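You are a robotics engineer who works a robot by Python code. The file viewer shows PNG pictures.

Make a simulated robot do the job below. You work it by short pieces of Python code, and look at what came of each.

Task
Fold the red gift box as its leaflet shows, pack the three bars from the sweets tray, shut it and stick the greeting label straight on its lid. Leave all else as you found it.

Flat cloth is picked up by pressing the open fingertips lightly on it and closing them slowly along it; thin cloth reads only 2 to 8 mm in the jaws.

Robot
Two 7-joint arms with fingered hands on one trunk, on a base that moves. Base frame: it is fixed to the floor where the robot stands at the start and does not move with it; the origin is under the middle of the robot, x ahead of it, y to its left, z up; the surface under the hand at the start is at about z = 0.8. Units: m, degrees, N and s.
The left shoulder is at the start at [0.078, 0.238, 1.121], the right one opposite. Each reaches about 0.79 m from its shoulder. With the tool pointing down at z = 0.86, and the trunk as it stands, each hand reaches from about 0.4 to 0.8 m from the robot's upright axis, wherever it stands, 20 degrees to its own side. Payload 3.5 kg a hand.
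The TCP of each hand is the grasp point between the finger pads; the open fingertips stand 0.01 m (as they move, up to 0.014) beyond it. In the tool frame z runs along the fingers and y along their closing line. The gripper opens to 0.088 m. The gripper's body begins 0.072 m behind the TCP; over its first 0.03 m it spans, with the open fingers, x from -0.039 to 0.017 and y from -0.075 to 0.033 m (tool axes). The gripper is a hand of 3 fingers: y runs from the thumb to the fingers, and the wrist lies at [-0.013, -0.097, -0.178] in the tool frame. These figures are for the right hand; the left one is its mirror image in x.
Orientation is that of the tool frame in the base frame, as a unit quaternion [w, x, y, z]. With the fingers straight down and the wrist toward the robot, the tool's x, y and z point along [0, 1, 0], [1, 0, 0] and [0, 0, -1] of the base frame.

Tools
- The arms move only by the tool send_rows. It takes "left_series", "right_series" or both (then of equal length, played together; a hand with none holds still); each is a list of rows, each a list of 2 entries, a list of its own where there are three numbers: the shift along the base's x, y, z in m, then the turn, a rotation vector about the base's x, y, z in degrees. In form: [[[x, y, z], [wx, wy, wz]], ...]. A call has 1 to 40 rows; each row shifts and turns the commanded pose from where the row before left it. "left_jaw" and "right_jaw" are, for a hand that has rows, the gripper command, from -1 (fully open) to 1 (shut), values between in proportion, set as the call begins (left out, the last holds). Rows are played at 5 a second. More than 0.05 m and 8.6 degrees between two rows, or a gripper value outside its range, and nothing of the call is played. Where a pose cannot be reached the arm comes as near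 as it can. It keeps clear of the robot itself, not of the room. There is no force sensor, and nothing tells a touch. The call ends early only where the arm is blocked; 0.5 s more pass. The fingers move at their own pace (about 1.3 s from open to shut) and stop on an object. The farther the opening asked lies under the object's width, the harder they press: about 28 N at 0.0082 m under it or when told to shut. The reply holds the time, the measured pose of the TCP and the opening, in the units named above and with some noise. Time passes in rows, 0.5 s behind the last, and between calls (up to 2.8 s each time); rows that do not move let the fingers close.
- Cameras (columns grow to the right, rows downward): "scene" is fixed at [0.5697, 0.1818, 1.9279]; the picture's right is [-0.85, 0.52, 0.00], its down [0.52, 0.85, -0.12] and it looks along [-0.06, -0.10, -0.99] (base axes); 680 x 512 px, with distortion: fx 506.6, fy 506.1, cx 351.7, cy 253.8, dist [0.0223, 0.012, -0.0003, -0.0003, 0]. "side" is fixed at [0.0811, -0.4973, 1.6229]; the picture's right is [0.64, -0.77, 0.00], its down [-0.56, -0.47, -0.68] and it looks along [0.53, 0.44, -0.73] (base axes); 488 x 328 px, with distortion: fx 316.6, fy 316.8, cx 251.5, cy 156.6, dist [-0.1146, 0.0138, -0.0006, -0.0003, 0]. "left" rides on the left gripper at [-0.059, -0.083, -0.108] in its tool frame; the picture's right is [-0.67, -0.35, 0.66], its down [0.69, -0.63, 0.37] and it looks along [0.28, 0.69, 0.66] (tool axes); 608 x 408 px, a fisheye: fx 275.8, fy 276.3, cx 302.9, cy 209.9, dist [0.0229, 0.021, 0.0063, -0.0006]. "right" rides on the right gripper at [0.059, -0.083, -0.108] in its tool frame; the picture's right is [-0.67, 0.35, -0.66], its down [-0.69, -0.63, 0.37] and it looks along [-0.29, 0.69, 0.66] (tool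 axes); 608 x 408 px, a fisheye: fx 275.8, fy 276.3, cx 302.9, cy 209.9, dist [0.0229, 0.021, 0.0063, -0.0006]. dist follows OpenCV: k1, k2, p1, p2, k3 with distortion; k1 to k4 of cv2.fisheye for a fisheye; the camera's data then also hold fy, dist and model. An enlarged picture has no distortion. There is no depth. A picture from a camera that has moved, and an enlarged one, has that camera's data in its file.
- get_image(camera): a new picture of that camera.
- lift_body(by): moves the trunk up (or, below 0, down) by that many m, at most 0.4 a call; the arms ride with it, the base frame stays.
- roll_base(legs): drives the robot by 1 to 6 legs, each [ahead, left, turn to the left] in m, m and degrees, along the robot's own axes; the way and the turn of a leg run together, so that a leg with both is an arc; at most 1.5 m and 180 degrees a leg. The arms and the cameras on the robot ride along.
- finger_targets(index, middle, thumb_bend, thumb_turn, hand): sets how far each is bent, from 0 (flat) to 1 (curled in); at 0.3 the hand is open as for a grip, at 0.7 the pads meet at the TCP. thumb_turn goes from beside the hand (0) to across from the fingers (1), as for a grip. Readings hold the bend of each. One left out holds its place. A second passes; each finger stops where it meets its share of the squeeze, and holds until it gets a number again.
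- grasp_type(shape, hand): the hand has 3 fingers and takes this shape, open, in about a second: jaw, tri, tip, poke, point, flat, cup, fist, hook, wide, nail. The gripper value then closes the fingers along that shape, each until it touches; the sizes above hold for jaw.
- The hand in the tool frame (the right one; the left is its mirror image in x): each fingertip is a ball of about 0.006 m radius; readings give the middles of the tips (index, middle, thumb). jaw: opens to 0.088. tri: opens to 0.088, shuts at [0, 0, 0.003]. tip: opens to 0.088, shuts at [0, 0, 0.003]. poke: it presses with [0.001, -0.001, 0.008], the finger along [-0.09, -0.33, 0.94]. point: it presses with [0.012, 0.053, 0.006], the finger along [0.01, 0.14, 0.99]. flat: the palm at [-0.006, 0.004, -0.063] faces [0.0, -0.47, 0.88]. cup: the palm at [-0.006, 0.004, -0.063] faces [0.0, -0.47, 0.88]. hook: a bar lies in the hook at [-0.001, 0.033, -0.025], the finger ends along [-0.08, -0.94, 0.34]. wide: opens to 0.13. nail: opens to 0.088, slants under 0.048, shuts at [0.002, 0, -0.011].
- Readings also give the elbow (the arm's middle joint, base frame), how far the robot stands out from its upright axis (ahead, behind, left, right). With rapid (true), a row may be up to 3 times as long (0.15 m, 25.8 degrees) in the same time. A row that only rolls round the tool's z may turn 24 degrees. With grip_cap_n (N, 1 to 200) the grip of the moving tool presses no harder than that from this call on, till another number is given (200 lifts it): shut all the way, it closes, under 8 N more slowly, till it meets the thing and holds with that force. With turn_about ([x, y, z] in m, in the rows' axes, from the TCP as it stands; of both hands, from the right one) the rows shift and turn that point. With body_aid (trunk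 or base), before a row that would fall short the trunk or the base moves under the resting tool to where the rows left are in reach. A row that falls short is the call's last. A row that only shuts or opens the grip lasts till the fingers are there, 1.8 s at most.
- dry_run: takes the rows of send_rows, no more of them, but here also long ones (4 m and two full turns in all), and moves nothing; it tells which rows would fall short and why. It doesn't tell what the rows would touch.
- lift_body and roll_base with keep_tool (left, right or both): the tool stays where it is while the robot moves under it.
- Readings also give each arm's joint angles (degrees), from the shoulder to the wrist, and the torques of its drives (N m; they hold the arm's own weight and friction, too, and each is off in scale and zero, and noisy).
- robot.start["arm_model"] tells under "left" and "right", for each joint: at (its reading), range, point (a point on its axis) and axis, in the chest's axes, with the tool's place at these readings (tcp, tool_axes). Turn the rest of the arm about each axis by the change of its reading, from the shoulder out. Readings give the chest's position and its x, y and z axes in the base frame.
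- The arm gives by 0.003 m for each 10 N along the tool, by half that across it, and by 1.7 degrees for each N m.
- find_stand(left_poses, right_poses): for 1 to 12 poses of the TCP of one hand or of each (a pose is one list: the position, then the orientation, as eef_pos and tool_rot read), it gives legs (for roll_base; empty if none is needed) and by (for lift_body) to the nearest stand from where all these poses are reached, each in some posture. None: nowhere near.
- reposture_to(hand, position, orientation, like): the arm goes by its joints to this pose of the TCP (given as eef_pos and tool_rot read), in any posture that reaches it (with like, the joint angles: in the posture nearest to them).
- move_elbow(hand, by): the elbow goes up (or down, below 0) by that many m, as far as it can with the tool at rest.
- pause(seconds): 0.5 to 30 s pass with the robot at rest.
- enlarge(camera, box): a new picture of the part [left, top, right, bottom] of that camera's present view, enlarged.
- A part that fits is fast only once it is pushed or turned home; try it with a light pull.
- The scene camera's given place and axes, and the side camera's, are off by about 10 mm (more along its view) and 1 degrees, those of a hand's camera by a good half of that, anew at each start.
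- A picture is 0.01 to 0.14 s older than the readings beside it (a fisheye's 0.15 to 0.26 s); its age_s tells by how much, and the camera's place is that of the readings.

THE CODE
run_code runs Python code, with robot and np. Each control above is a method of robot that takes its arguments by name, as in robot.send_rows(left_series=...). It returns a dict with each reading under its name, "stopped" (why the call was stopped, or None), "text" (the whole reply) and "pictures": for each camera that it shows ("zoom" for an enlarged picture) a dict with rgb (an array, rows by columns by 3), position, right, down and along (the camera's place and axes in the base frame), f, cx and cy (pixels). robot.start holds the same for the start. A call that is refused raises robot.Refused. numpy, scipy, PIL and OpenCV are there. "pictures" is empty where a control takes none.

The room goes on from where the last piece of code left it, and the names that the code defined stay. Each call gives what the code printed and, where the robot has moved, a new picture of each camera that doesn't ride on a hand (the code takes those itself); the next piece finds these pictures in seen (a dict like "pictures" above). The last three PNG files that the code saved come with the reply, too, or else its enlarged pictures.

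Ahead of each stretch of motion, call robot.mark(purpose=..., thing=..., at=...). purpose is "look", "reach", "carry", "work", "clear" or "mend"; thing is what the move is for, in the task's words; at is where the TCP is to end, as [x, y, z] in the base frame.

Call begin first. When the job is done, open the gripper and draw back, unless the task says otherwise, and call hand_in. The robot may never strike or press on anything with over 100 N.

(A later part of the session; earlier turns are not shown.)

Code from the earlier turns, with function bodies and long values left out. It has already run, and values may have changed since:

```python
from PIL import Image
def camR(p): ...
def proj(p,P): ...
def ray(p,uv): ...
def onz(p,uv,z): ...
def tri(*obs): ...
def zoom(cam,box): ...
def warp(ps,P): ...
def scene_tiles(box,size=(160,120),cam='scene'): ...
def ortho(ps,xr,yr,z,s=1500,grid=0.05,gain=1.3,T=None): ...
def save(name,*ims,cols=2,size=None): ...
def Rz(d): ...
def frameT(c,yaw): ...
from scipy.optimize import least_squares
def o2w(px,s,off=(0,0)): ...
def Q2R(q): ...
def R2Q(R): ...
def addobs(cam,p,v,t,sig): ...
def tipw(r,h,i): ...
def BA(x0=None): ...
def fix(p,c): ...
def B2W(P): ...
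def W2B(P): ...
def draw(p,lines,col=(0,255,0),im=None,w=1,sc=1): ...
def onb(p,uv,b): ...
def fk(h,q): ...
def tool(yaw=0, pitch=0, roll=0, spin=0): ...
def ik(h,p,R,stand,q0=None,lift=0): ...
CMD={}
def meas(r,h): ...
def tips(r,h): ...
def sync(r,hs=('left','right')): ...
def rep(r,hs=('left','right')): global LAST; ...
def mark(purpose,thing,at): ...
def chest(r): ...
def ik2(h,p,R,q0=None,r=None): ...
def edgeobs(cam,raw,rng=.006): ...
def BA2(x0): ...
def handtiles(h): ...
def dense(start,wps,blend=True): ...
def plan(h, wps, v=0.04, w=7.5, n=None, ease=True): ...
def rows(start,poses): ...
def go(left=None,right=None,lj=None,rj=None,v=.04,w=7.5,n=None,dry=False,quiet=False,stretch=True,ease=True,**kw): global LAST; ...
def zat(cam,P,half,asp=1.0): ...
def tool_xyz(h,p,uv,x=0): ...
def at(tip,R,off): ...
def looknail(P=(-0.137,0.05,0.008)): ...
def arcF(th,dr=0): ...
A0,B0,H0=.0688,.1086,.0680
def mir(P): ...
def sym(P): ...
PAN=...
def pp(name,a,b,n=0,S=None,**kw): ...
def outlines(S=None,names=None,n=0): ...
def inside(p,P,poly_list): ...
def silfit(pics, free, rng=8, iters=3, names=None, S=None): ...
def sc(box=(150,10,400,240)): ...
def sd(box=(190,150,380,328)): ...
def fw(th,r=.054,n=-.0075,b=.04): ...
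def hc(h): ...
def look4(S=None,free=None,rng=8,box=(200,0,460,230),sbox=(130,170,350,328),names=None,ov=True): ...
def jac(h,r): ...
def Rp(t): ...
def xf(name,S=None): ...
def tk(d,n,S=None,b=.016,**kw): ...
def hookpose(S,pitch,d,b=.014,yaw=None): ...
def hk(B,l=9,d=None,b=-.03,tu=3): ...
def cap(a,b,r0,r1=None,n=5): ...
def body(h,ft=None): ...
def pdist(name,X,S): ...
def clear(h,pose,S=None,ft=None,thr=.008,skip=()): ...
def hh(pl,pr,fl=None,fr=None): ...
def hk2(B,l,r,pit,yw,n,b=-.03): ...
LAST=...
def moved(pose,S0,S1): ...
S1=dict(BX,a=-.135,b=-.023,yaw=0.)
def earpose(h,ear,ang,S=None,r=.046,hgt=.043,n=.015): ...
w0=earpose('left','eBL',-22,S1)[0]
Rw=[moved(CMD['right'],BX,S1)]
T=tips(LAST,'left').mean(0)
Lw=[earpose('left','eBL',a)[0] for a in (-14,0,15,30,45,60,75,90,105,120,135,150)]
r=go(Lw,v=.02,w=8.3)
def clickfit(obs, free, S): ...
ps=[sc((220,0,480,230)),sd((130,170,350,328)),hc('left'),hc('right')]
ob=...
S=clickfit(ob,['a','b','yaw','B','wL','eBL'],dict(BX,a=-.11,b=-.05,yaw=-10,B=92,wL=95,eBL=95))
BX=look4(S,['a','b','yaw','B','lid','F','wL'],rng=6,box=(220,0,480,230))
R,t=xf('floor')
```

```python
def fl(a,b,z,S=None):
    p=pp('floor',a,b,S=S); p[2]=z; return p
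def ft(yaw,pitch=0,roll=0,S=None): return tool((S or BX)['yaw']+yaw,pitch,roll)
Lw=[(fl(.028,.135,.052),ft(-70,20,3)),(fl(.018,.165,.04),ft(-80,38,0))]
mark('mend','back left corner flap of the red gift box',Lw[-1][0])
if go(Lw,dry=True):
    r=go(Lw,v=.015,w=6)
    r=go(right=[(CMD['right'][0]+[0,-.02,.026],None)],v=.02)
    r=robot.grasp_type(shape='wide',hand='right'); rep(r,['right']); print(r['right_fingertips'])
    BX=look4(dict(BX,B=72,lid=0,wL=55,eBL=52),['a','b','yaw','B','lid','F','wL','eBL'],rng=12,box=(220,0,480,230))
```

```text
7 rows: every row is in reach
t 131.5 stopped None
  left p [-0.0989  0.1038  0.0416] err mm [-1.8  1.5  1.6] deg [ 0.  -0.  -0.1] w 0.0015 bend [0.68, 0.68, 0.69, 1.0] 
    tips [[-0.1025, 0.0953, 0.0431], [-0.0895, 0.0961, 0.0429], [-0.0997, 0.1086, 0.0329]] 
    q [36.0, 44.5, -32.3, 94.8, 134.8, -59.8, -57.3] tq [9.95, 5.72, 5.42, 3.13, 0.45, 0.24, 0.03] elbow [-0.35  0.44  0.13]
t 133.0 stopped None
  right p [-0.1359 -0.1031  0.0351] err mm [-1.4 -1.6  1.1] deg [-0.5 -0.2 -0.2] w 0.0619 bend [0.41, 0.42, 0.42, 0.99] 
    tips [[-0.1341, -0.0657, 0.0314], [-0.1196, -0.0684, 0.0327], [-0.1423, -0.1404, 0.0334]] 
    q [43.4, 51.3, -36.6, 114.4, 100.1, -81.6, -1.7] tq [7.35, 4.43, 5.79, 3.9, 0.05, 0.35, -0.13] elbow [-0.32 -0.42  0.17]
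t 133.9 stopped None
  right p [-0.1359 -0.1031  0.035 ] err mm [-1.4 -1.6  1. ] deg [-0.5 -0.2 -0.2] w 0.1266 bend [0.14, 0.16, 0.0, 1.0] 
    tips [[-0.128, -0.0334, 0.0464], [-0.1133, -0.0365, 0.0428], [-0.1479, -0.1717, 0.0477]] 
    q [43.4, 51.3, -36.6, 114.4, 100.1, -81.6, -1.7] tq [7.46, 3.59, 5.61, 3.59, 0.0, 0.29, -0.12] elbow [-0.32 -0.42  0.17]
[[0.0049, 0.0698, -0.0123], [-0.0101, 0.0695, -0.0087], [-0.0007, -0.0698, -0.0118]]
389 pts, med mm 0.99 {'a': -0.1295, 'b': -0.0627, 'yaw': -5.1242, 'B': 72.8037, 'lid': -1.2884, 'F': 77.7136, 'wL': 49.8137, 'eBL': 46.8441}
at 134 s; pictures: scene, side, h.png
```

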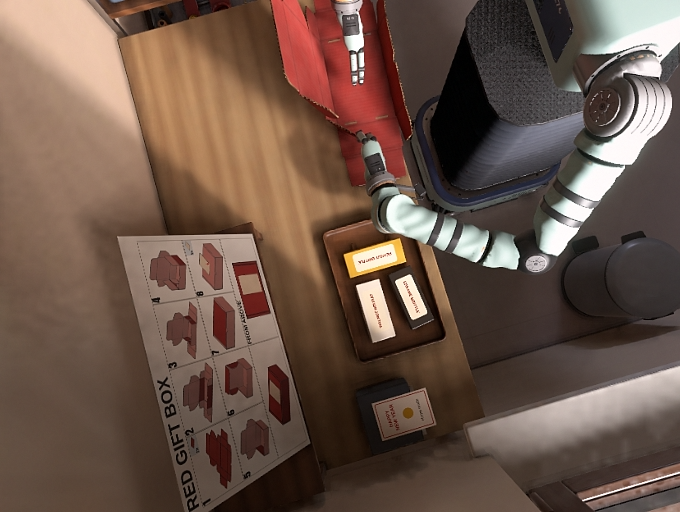

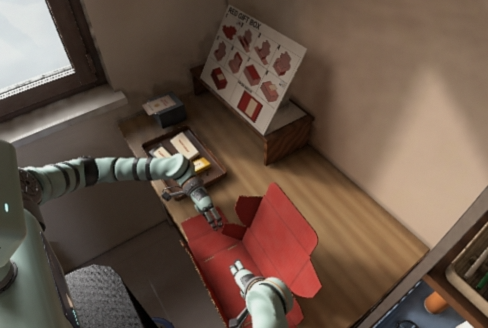

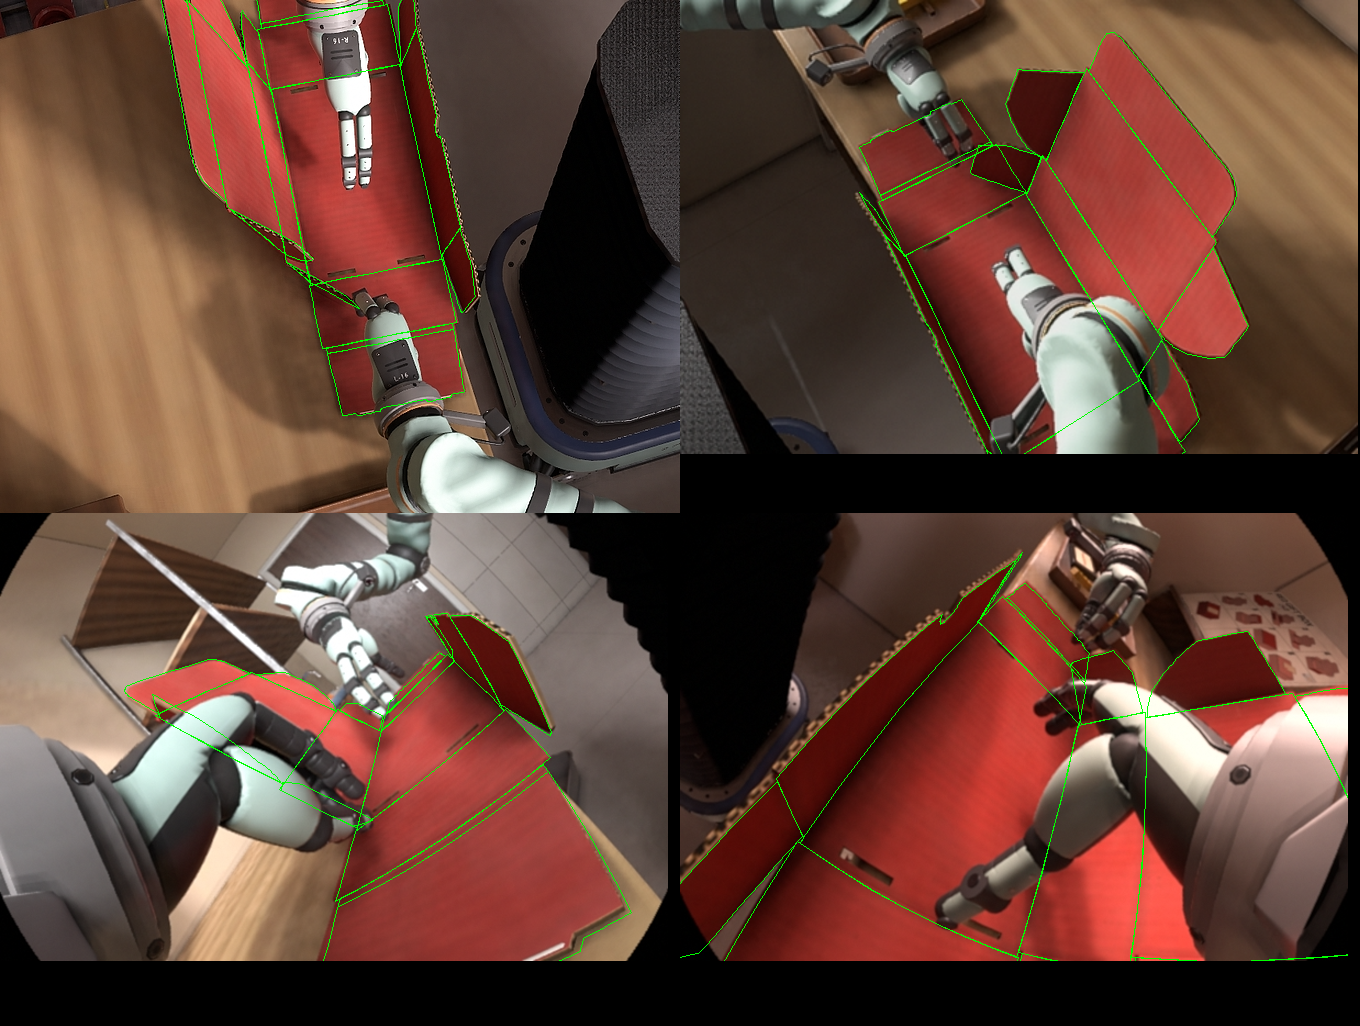

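```python
CMD['right']=(CMD['right'][0]+[-.001,-.001,0],CMD['right'][1]); sync(LAST,['left'])
Rq=ft(88,1.3); pin=fl(0,-.09,-.006)
S1=dict(BX,a=-.131,b=-.028,yaw=0.)
Rw=[(pin+[0,0,.012],Rq),(pin,Rq,.008)]
mark('carry','red gift box',moved((pin,Rq),BX,S1)[0])
r=go(right=Rw)
r=go([moved(CMD['left'],BX,S1)],[moved(CMD['right'],BX,S1)],v=.012)
BX=look4(S1,['a','b','yaw','B','lid','F','wL','eBL'],rng=14,box=(220,0,480,230))
def earpose(h,ear,ang,S=None,r=.05,hgt=.024):
    S=dict(S or BX,**{ear:ang}); s=1 if h=='left' else -1; back=ear[1]=='B'
    n=np.interp(ang,[0,45,90,135,160],[.019,.019,.0145,.019,.019])
    p=pp(ear,(A0+hgt)*(1 if back else -1),s*(.1056+r),-n,S=S)
    if back: yw,pit,ro=np.interp(ang,[0,50,100,160],[-88,-84,-76,-74]),np.interp(ang,[0,60,100,160],[42,38,32,22]),np.interp(ang,[0,60,120,160],[0,2,8,10])
    else: yw,pit,ro=np.interp(ang,[0,90,160],[-80,-84,-92]),np.interp(ang,[0,90,160],[28,28,20]),np.interp(ang,[0,90,160],[4,0,-4])
    return (p,tool(S['yaw']+s*yw,pit,s*ro)),S
for ang in (45,60,80,100,120,140,160):
    w,S=earpose('left','eBL',ang); print(ang,w[0],clear('left',w,S,None,.012),'|',clear('left',w,dict(S,B=83),None,.008,skip=('eBL',)),hh(w,CMD['right']))
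```

```text
t 135.2 stopped None
  right p [-0.1381 -0.1536 -0.0039] err mm [-0.6 -1.2  2.1] deg [-0.5 -0.4 -0.6] w 0.1294 bend [0.13, 0.14, 0.0, 1.0] 
    tips [[-0.1338, -0.084, 0.0095], [-0.1184, -0.0841, 0.0086], [-0.1478, -0.2241, 0.008]] 
    q [34.0, 53.6, -31.3, 109.5, 104.5, -79.0, -19.2] tq [5.72, 4.43, 3.77, 3.34, -0.09, -0.12, -0.1] elbow [-0.36 -0.43  0.16]
t 136.7 stopped None
  left p [-0.116   0.1392  0.042 ] err mm [-1.1 -1.3  0.8] deg [ 0.1 -0.3 -0.3] w 0.0015 bend [0.68, 0.68, 0.69, 1.0] 
    tips [[-0.1188, 0.1305, 0.0435], [-0.1059, 0.1324, 0.0433], [-0.1171, 0.144, 0.0334]] 
    q [28.3, 49.5, -27.7, 101.3, 134.0, -56.1, -57.8] tq [8.78, 6.23, 5.1, 2.82, 0.49, 0.18, 0.04] elbow [-0.39  0.47  0.13]
  right p [-0.131  -0.1186 -0.003 ] err mm [ 0.  -0.6  3. ] deg [-0.1 -0.2 -0.6] w 0.1287 bend [0.13, 0.15, 0.0, 1.0] 
    tips [[-0.1328, -0.0489, 0.0107], [-0.119, -0.0485, 0.0081], [-0.1342, -0.1898, 0.009]] 
    q [39.4, 49.0, -35.3, 106.2, 105.5, -81.6, -20.2] tq [6.2, 3.06, 3.83, 3.41, -0.33, -0.07, -0.14] elbow [-0.34 -0.41  0.15]
255 pts, med mm 1.46 {'a': -0.1346, 'b': -0.0418, 'yaw': -4.9785, 'B': 78.0119, 'lid': -10.8744, 'F': 84.233, 'wL': -210.8014, 'eBL': 55.3159}
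45 [-0.069   0.1075  0.0295] thumb-oL:12 f0-eBL:-7 f1-eBL:7 |  (np.float64(0.144), 'f0-f1')
60 [-0.0821  0.1     0.0322] f0-eBL:-8 f1-eBL:4 |  (np.float64(0.134), 'f0-f1')
80 [-0.0952  0.0848  0.0346] f0-eBL:-7 f1-eBL:-1 |  (np.float64(0.117), 'f0-f1')
100 [-0.1019  0.068   0.0358] f0-eBL:-3 f1-eBL:-3 |  (np.float64(0.1), 'f0-f1')
120 [-0.1035  0.0516  0.0358] f0-eBL:3 f1-eBL:-3 |  (np.float64(0.084), 'f0-f1')
140 [-0.0997  0.035   0.0347] f0-eBL:7 f1-eBL:-1 |  (np.float64(0.069), 'f0-f1')
160 [-0.0895  0.0196  0.0322] f0-eBL:10 f1-eBL:-0 |  (np.float64(0.057), 'f0-f1')
at 137 s; pictures: scene, side, h.png
```

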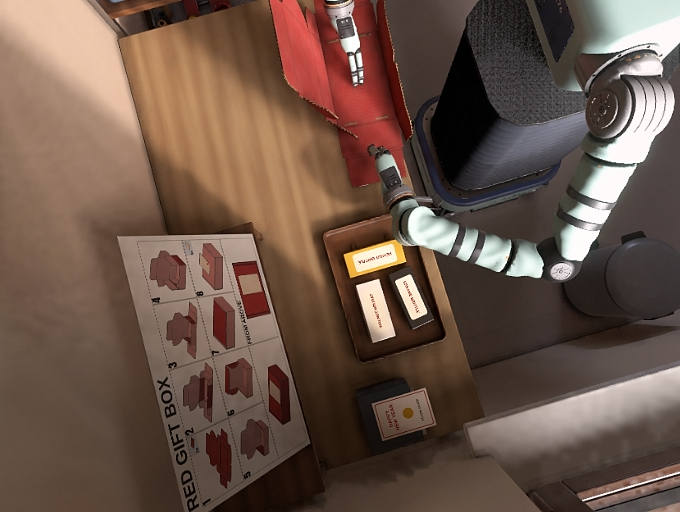

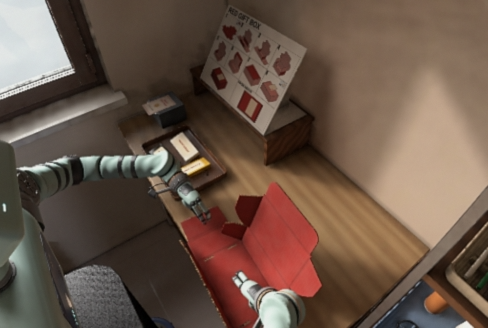

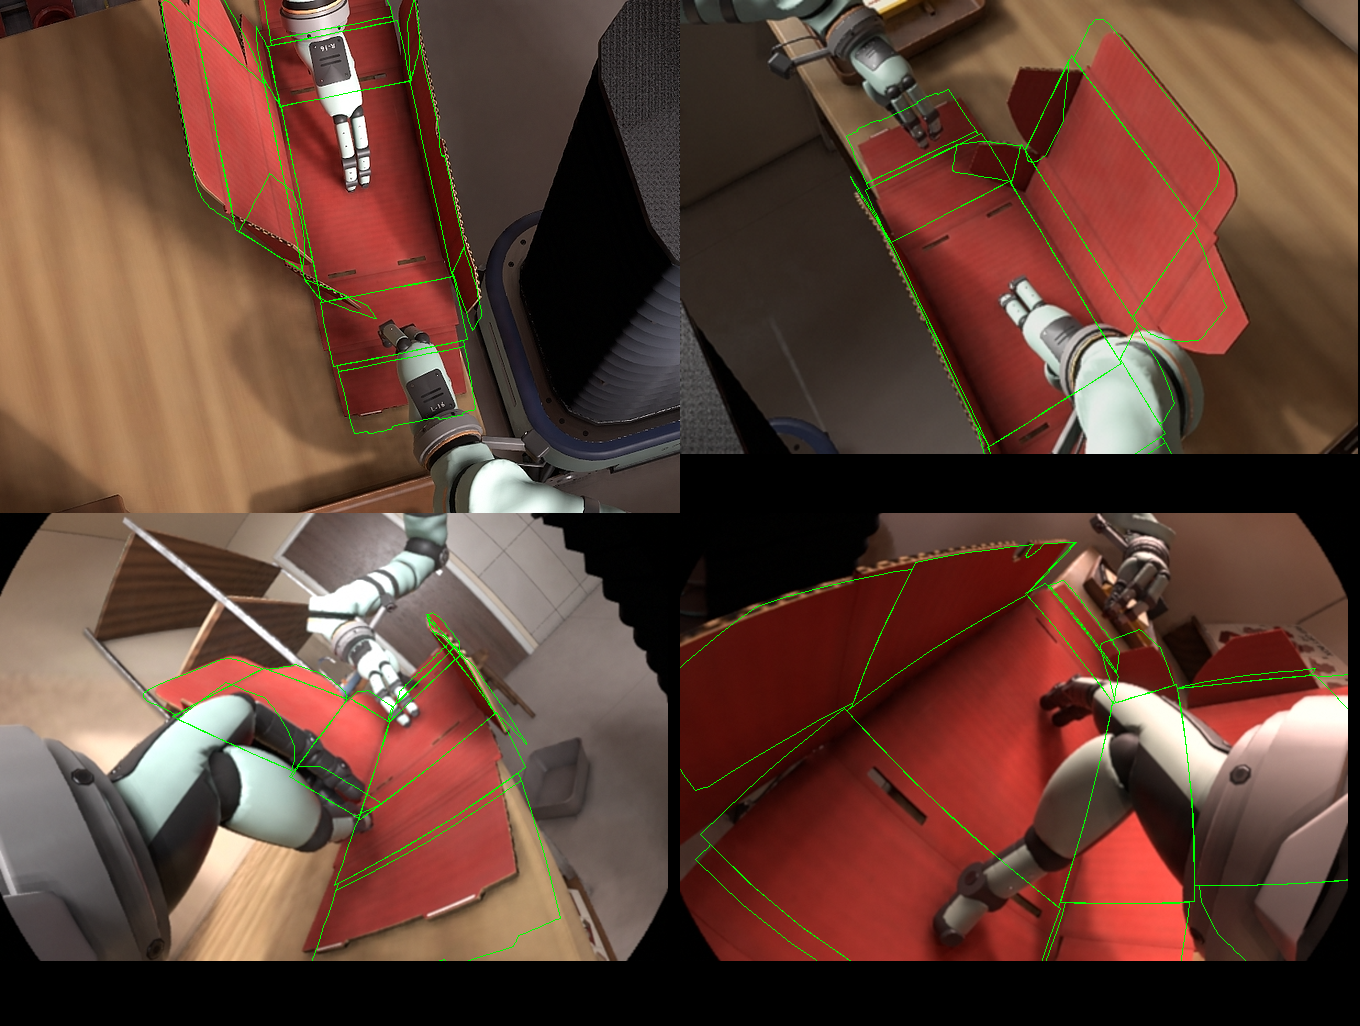

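```python
BX.update(a=-.1295,b=-.0627,yaw=-5.1,B=72.,lid=-1.,F=78.,wL=49.,eBL=46.)
Rq=ft(88,1.3); pin=fl(0,-.09,-.008)
mark('work','back left corner flap of the red gift box',earpose('left','eBL',155)[0][0])
r=go([earpose('left','eBL',32)[0]],[(pin+[0,0,.006],Rq),(pin,Rq,.004)],v=.025,quiet=True)
r=go([earpose('left','eBL',a)[0] for a in (45,60,75,90,105,120,135,148)],v=.014); rep(r,['right'])
BX=look4(dict(BX,eBL=150,B=68),['a','b','yaw','B','lid'],rng=10,box=(220,0,480,230))
```

```text
t 140.5 stopped None
  left p [-0.0888  0.0043  0.037 ] err mm [-1.3 -2.8 -0.5] deg [ 0.1 -0.4 -0.2] w 0.0018 bend [0.68, 0.69, 0.69, 1.0] 
    tips [[-0.0914, -0.0045, 0.0358], [-0.0791, -0.0009, 0.0383], [-0.0888, 0.0104, 0.0319]] 
    q [50.4, 39.6, -49.9, 102.6, 87.5, -42.8, -23.5] tq [10.85, 3.75, 5.65, 3.09, 0.11, 0.36, 0.05] elbow [-0.29  0.4   0.15]
t 140.5 stopped None
  right p [-0.1367 -0.1527 -0.0042] err mm [ 0.8 -0.4  3.8] deg [-0.3 -0.5 -0.4] w 0.1298 bend [0.13, 0.15, 0.0, 1.0] 
    tips [[-0.1327, -0.0831, 0.0093], [-0.1193, -0.0838, 0.0078], [-0.1462, -0.223, 0.0083]] 
    q [34.6, 53.9, -31.9, 109.0, 104.9, -78.5, -19.9] tq [3.82, 5.71, 2.89, 2.25, -0.41, -0.48, 0.01] elbow [-0.36 -0.44  0.16]
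315 pts, med mm 0.83 {'a': -0.1299, 'b': -0.0651, 'yaw': -5.0167, 'B': 66.9725, 'lid': -3.0882}
at 141 s; pictures: scene, side, h.png
```

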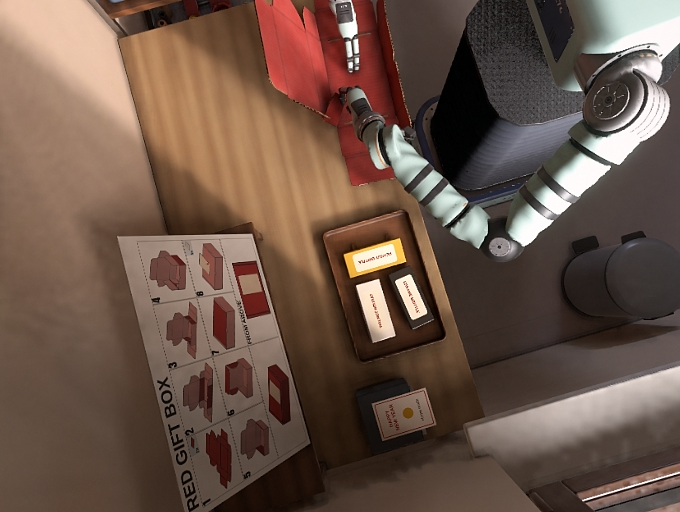

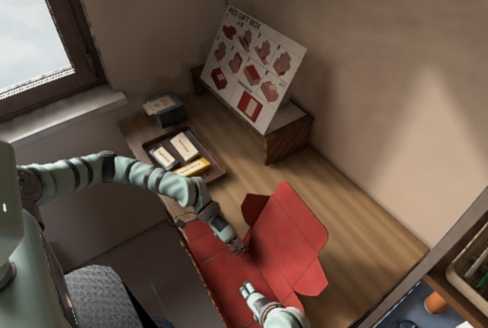

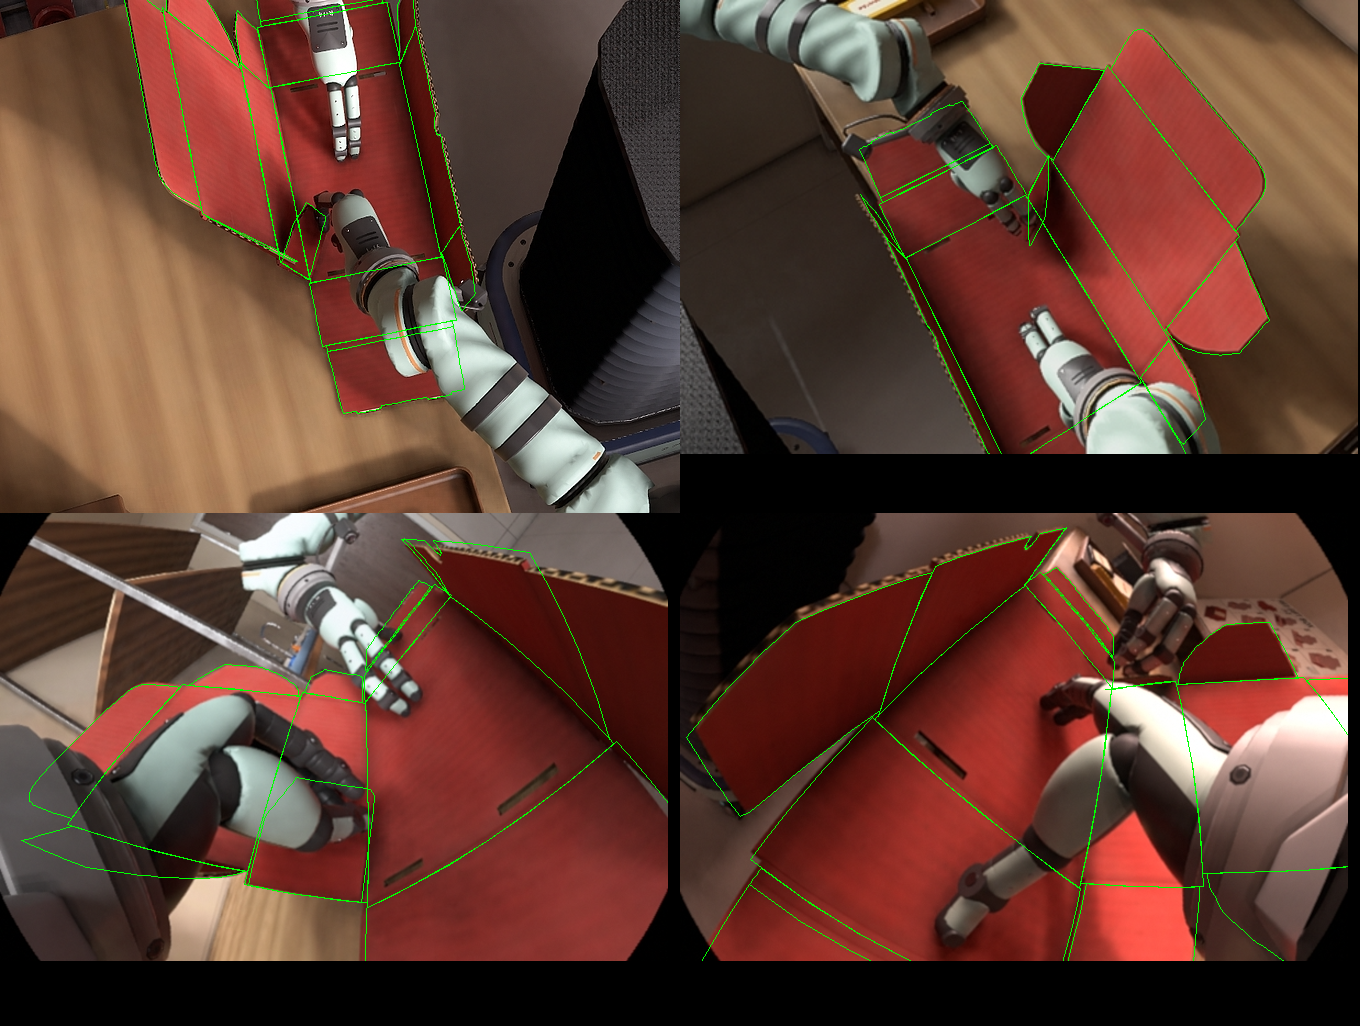

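```python
S=dict(BX,B=66.)
mark('work','back left corner flap of the red gift box',earpose('left','eBL',170,S)[0][0])
r=go([earpose('left','eBL',a,S)[0] for a in (160,172)],v=.008)
look4(dict(BX,eBL=168,B=65),None,box=(220,0,480,230)); Image.open('h.png').save('h1.png')
S=dict(BX,B=71.)
Lw=[earpose('left','eBL',a,S)[0] for a in (150,125,100,80,62)]
SF=dict(S,eBL=82)
w0=earpose('left','eFL',-28,SF)[0]
Lw+=[(fl(0,.2,.05),ft(-82,30,2)),(fl(-.08,.205,.04),ft(-80,28,4)),w0]
for w in Lw[-3:]: print(clear('left',w,dict(SF,eFL=-7)))
mark('reach','front left corner flap of the red gift box',w0[0])
if go(Lw,dry=True):
    r=go(Lw,v=.025)
    BX=look4(dict(BX,eBL=82,B=71,lid=-1),['a','b','yaw','B','lid','eBL','F','eFL'],rng=10,box=(220,0,480,230))
```

```text
t 141.9 stopped None
  left p [-0.0683 -0.0135  0.033 ] err mm [ 1.7 -2.1 -0.9] deg [-0.1 -0.2 -0.3] w 0.0011 bend [0.68, 0.68, 0.69, 1.0] 
    tips [[-0.0708, -0.0223, 0.0315], [-0.0585, -0.0186, 0.0341], [-0.0684, -0.0072, 0.0281]] 
    q [54.0, 35.5, -51.3, 97.1, 85.6, -44.1, -21.4] tq [12.21, 2.92, 5.72, 2.65, 0.03, 0.48, 0.02] elbow [-0.27  0.38  0.15]


f1-eFL:8
10 rows: every row is in reach
t 145.3 stopped None
  left p [-0.2312  0.0843  0.0198] err mm [-0.9 -0.8  3.2] deg [-0.3 -0.7 -0. ] w 0.0046 bend [0.68, 0.71, 0.68, 1.0] 
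    tips [[-0.2366, 0.0743, 0.0212], [-0.2207, 0.081, 0.0205], [-0.2309, 0.0912, 0.0122]] 
    q [25.9, 56.1, -43.3, 125.7, 99.1, -39.1, -39.2] tq [6.39, 3.11, 3.36, 2.46, 0.13, 0.41, 0.03] elbow [-0.4   0.49  0.15]
215 pts, med mm 0.55 {'a': -0.1279, 'b': -0.0746, 'yaw': -3.1945, 'B': 66.1369, 'lid': 10.973, 'eBL': 84.9925, 'F': 77.8236, 'eFL': -3.9872}
at 145 s; pictures: scene, side, h1.png, h.png
```

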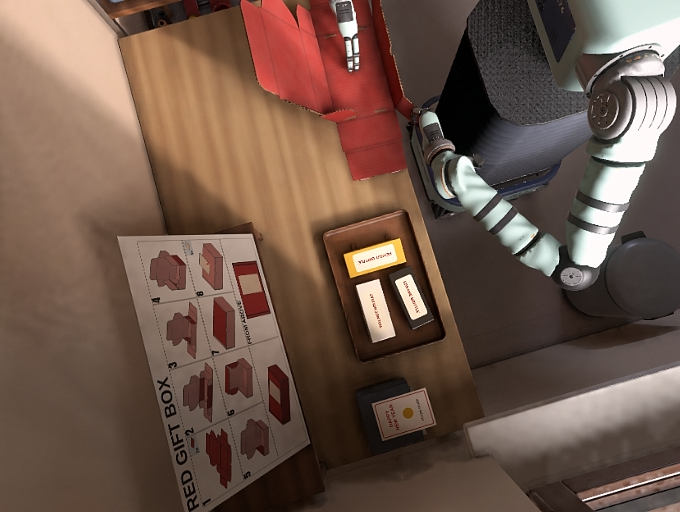

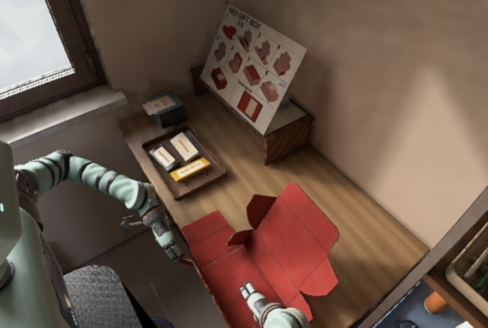

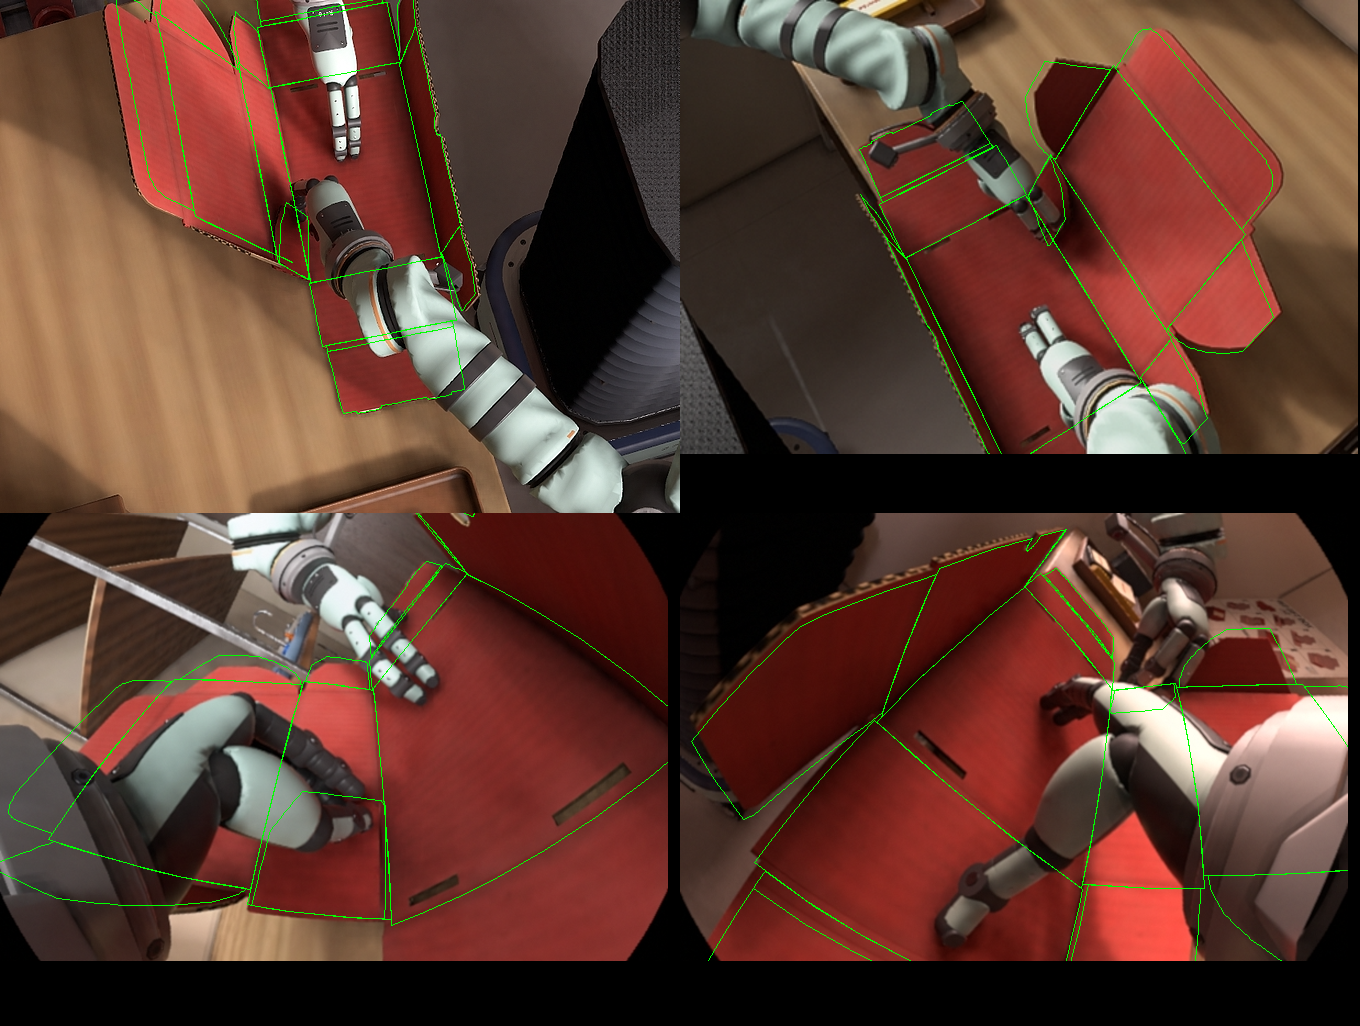

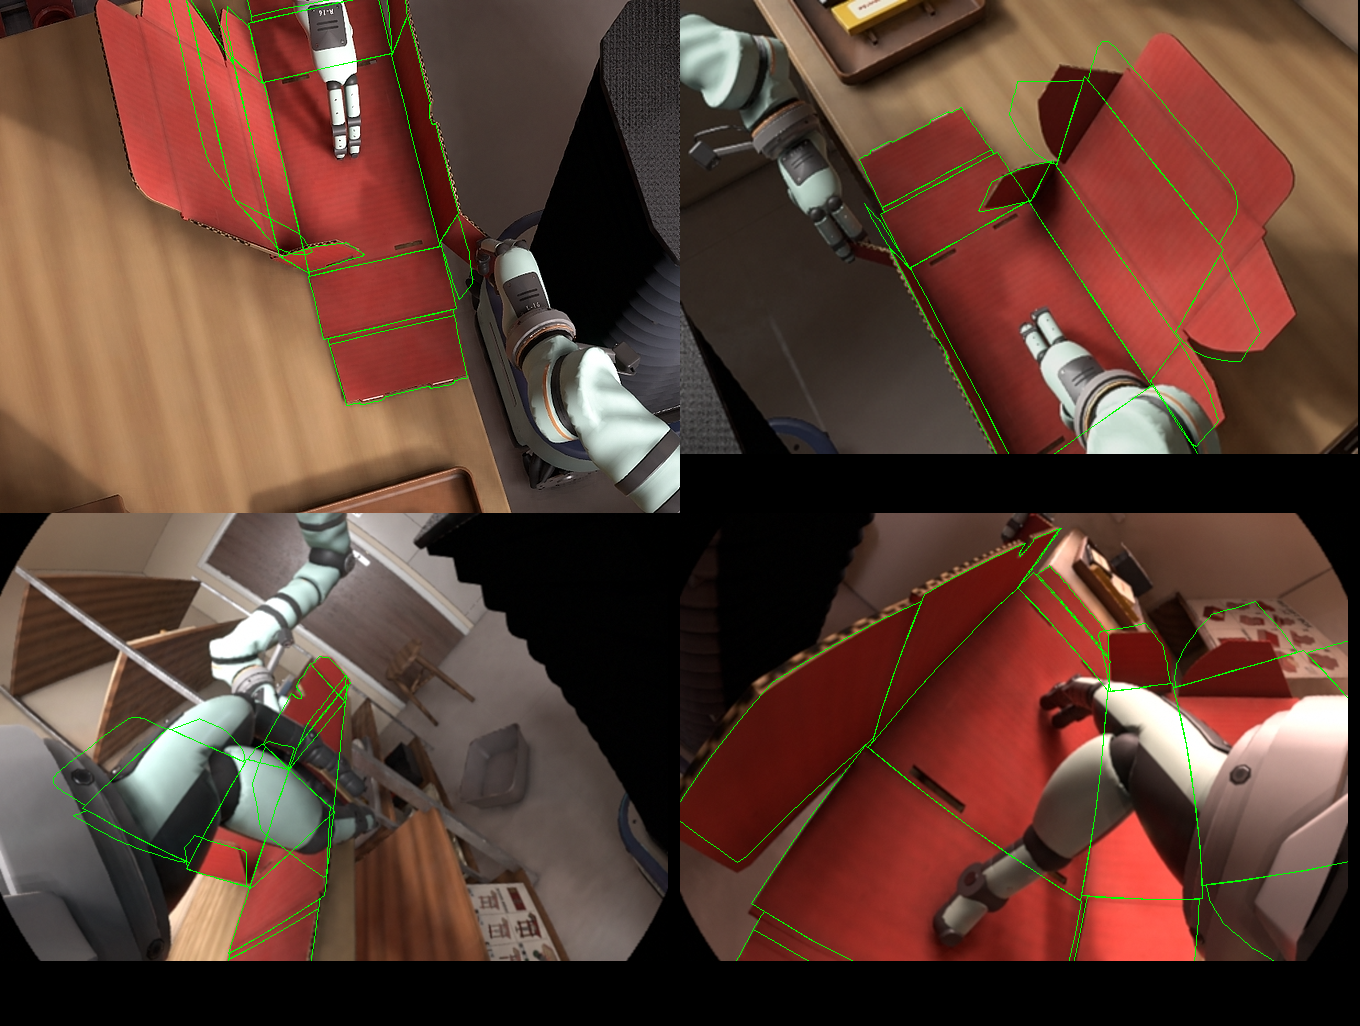

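```python
BX=look4(dict(BX,B=61,lid=-2,eFL=-55),['a','b','yaw','B','lid','eBL','F','eFL','wL'],rng=8,box=(220,0,480,230))
T=tips(LAST,'left').mean(0); save('g.png',zat('left',T,90),zat('scene',T+[0.01,0,.02],30),zat('side',T+[0.01,0,.02],20),zat('right',T+[0,0,.03],45))
R,t=xf('eFL'); print([R.T@(x-t) for x in tips(LAST,'left')])
```

```text
371 pts, med mm 0.6 {'a': -0.128, 'b': -0.0775, 'yaw': -3.2077, 'B': 57.9145, 'lid': 1.3562, 'eBL': 86.0312, 'F': 77.7677, 'eFL': -40.7011, 'wL': 50.9664}
[array([-0.0983,  0.1638, -0.0066]), array([-0.0943,  0.1598,  0.0098]), array([-0.0884,  0.1751,  0.0068])]
at 145 s; pictures: h.png, g.png
```

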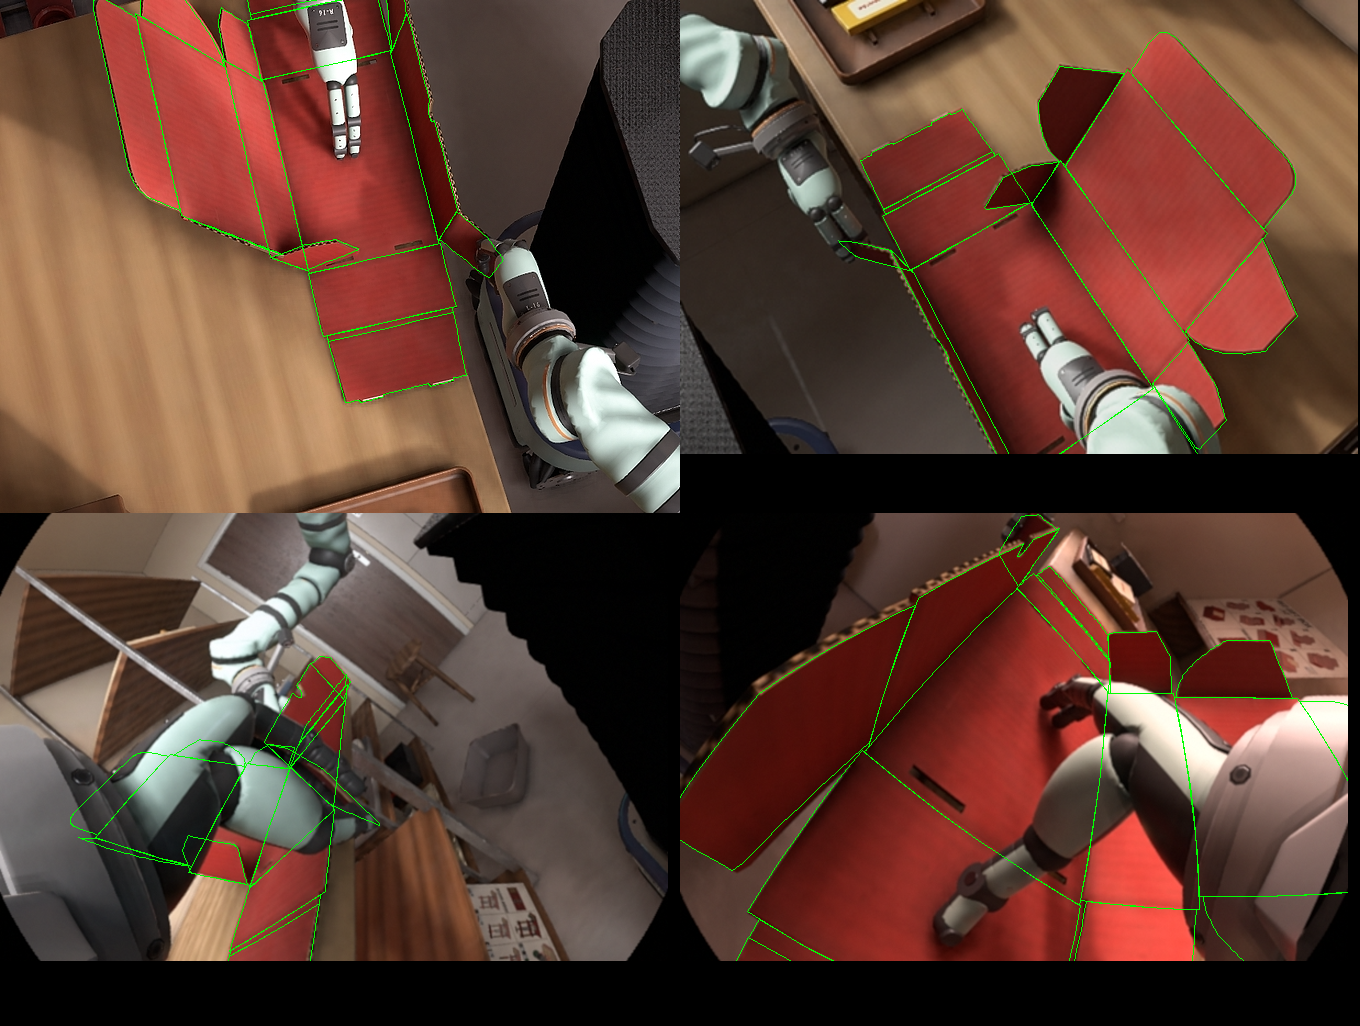

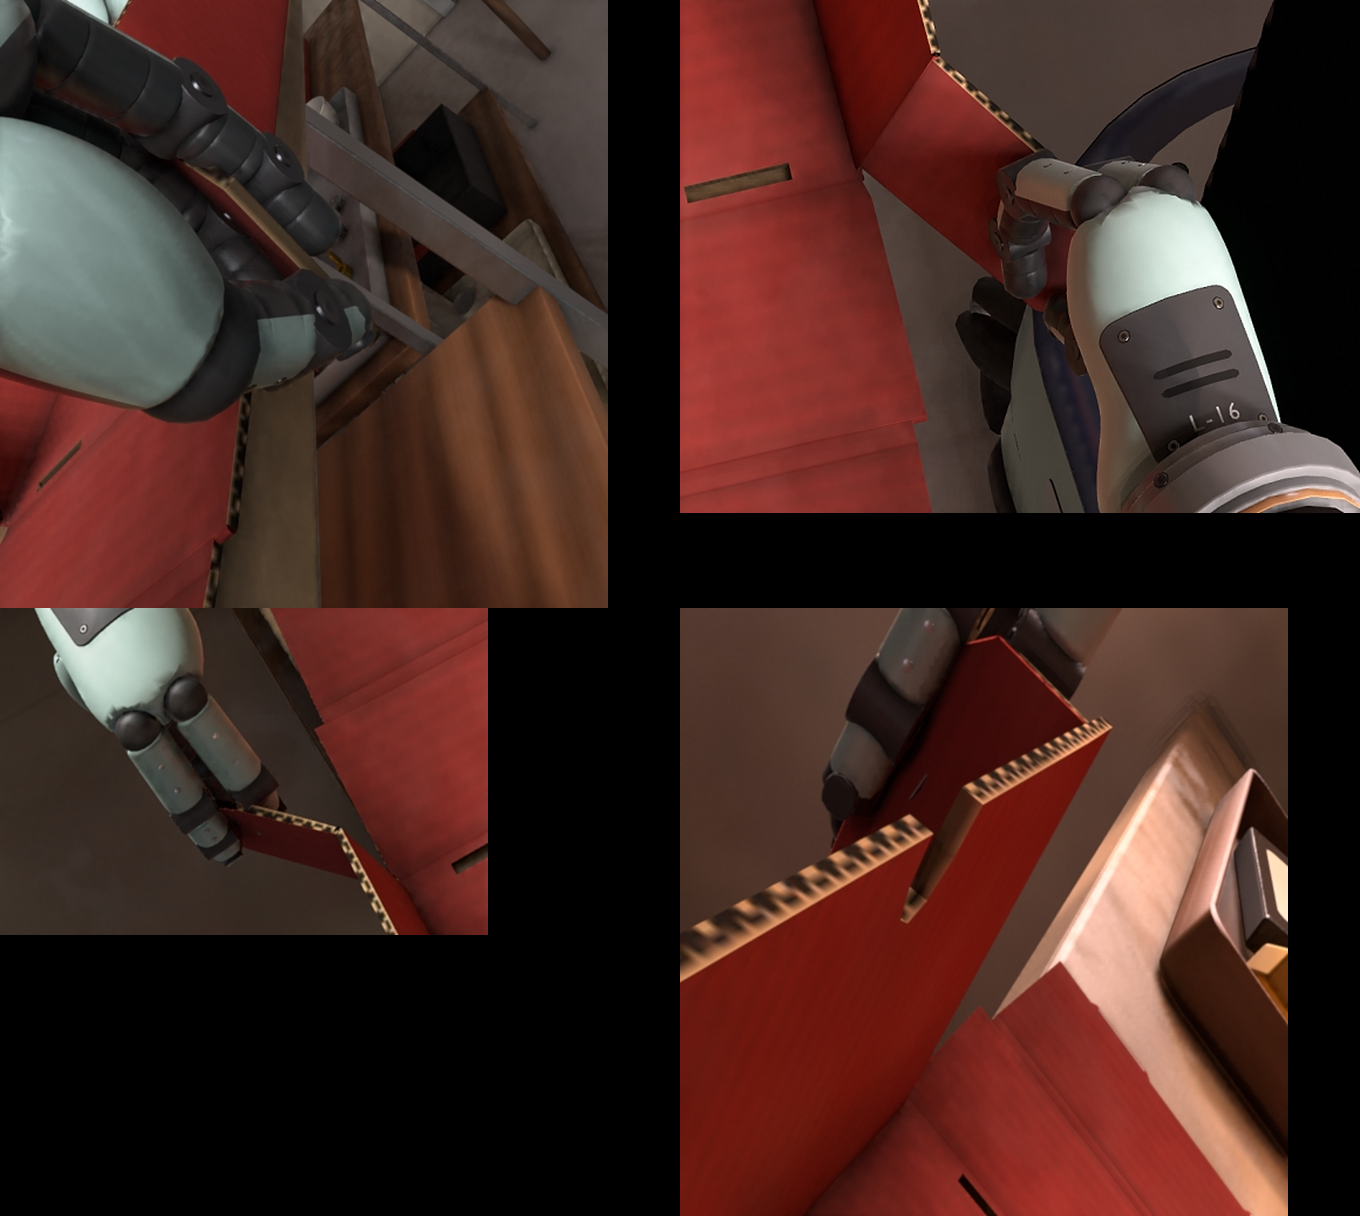

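```python
def pathclear(h,wps,S=None,skip=(),ft_=None,thr=.01,start=0):
    S=S or BX; pl=plan(h,[w[:2] for w in wps],v=.008,w=4,ease=False); B=body(h,ft_); worst={}
    for i,(p,R) in enumerate(pl):
        if i<start: continue
        for k,(c,r) in B.items():
            X=c@R.T+p
            for nm in PAN:
                if nm in skip: continue
                d=(pdist(nm,X,S)-r).min()
                if d<worst.get(k+'-'+nm,(thr,))[0]: worst[k+'-'+nm]=(d,i)
            for nm,lo,hi in (('table',(-.178,-.31,-.04),(.4,.8,0)),('tray',(-.15,.262,0),(.05,.57,.026)),('bars',(-.12,.315,0),(.02,.53,.05)),('shelf',(-.02,-1,-1),(.4,-.32,1)),('riser',(.19,.195,0),(.4,.8,.5))):
                d=(np.linalg.norm(np.maximum(np.maximum(np.array(lo)-X,X-np.array(hi)),0),axis=1)-r).min()
                if d<worst.get(k+'-'+nm,(thr,))[0]: worst[k+'-'+nm]=(d,i)
    print(h,len(pl),'steps:',' '.join(f'{k}:{d*1000:.0f}@{i}' for k,(d,i) in worst.items()) or 'clear')
p0,R0=CMD['left']; dr=pp('eFL',-.09,.2056)-pp('eFL',-.09,.1056); dr/=np.linalg.norm(dr)
Lw=[(p0+dr*.012+[0,.003,.003],R0,.012),(p0+dr*.04+[0,.006,.004],R0,.02),(p0+dr*.04+[-.035,-.015,.004],R0,.025)]
pathclear('left',Lw,dict(BX,eFL=-25),start=4)
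mark('mend','front left corner flap of the red gift box',Lw[-1][0])
if go(Lw,dry=True):
    r=go(Lw)
    BX=look4(dict(BX,eFL=-25),['a','b','yaw','B','lid','eBL','F','eFL','wL'],rng=12,box=(220,0,480,230))
```

```text
left 11 steps: clear
6 rows: every row is in reach
t 147.1 stopped None
  left p [-0.2862  0.1009  0.0172] err mm [ 2.8 -0.9  2.1] deg [-0.1 -1.2  0.6] w 0.0027 bend [0.69, 0.7, 0.68, 1.0] 
    tips [[-0.2909, 0.0926, 0.0176], [-0.2755, 0.0948, 0.0181], [-0.2866, 0.1087, 0.0111]] 
    q [15.5, 61.9, -41.7, 135.4, 91.8, -34.7, -38.8] tq [0.84, 6.95, -0.32, 3.32, 0.73, -1.46, 0.27] elbow [-0.45  0.52  0.16]
94 pts, med mm 1.17 {'a': -0.1329, 'b': -0.076, 'yaw': -7.2049, 'B': 55.0614, 'lid': 4.5041, 'eBL': 75.0093, 'F': 69.3766, 'eFL': -32.7979, 'wL': 51.5749}
at 147 s; pictures: scene, side, h.png
```

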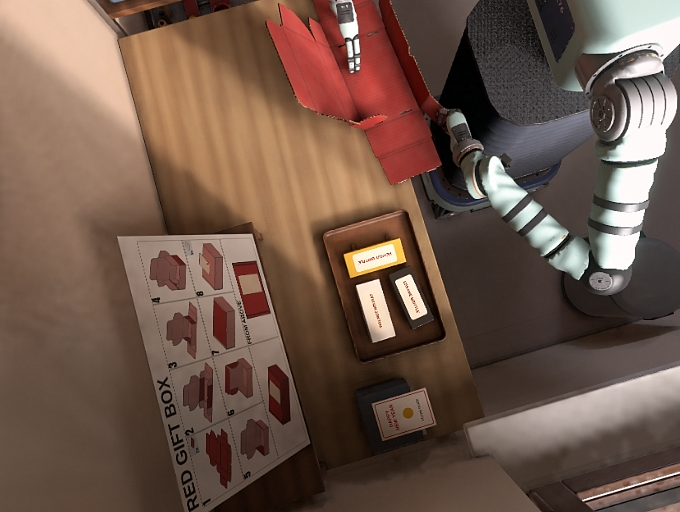

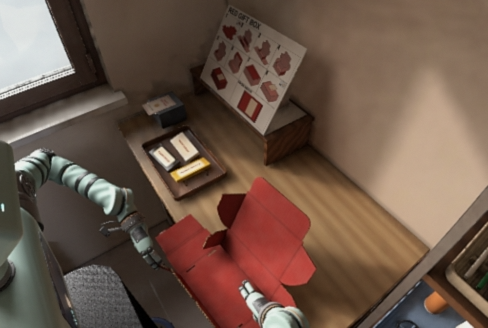

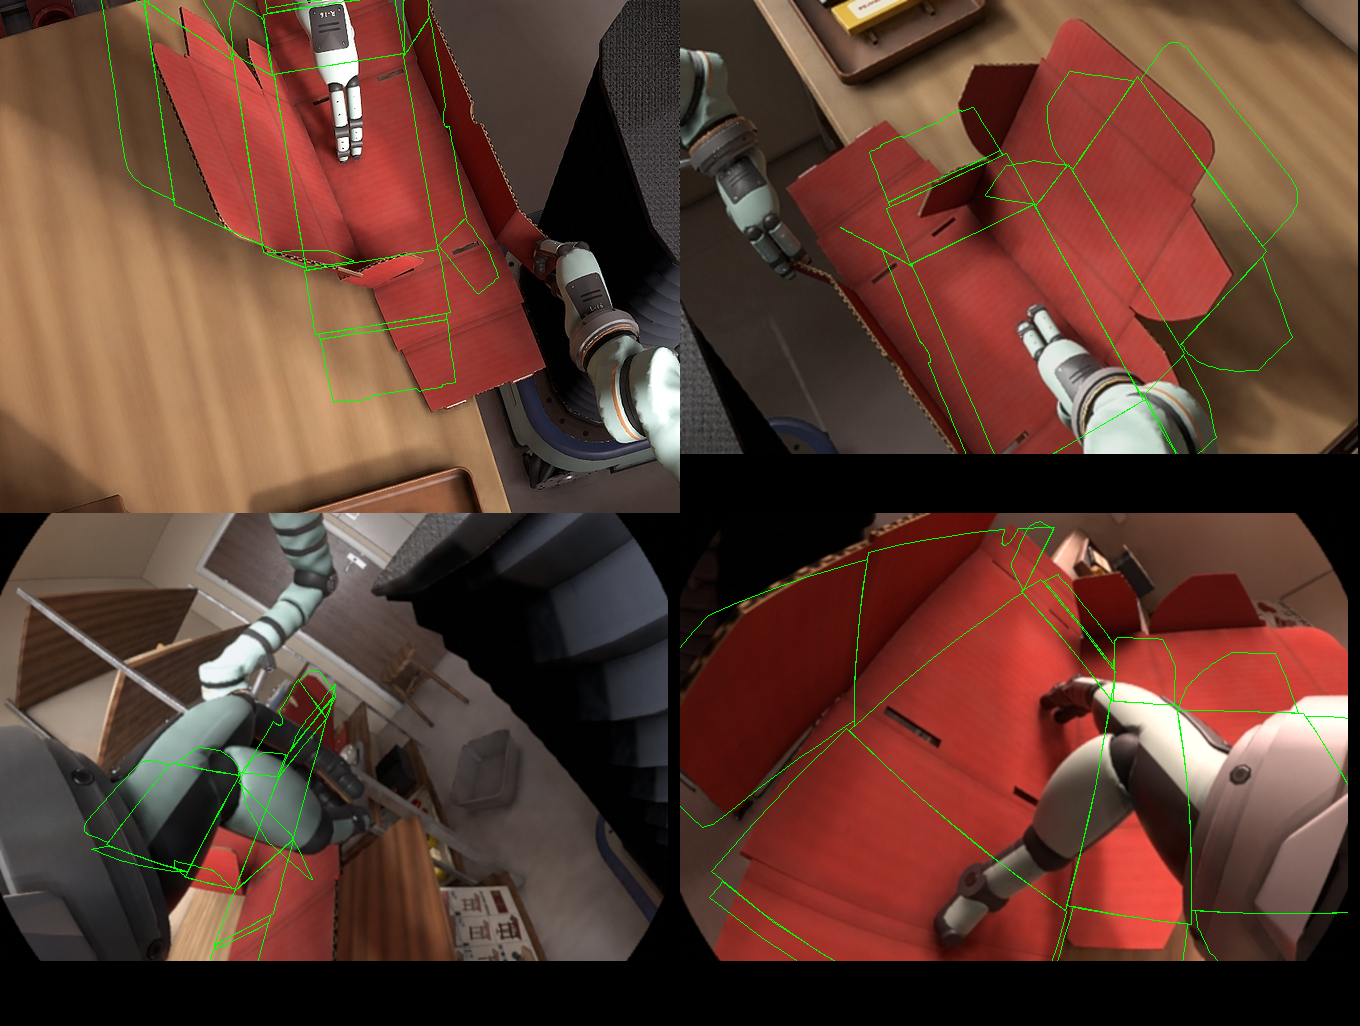

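```python
import inspect
S1=look4(dict(BX,a=-.168,b=-.068,yaw=8,B=60,lid=0,F=75,eBL=86,eFL=-35,wL=50),None,box=(220,0,480,230))
ps=[sc((220,0,480,230)),sd((130,170,350,328)),hc('left'),hc('right')]
save('raw.png',*ps[:2])
save('raw2.png',*ps[2:],size=1.3)
```

```text
at 147 s; pictures: h.png, raw.png, raw2.png
```

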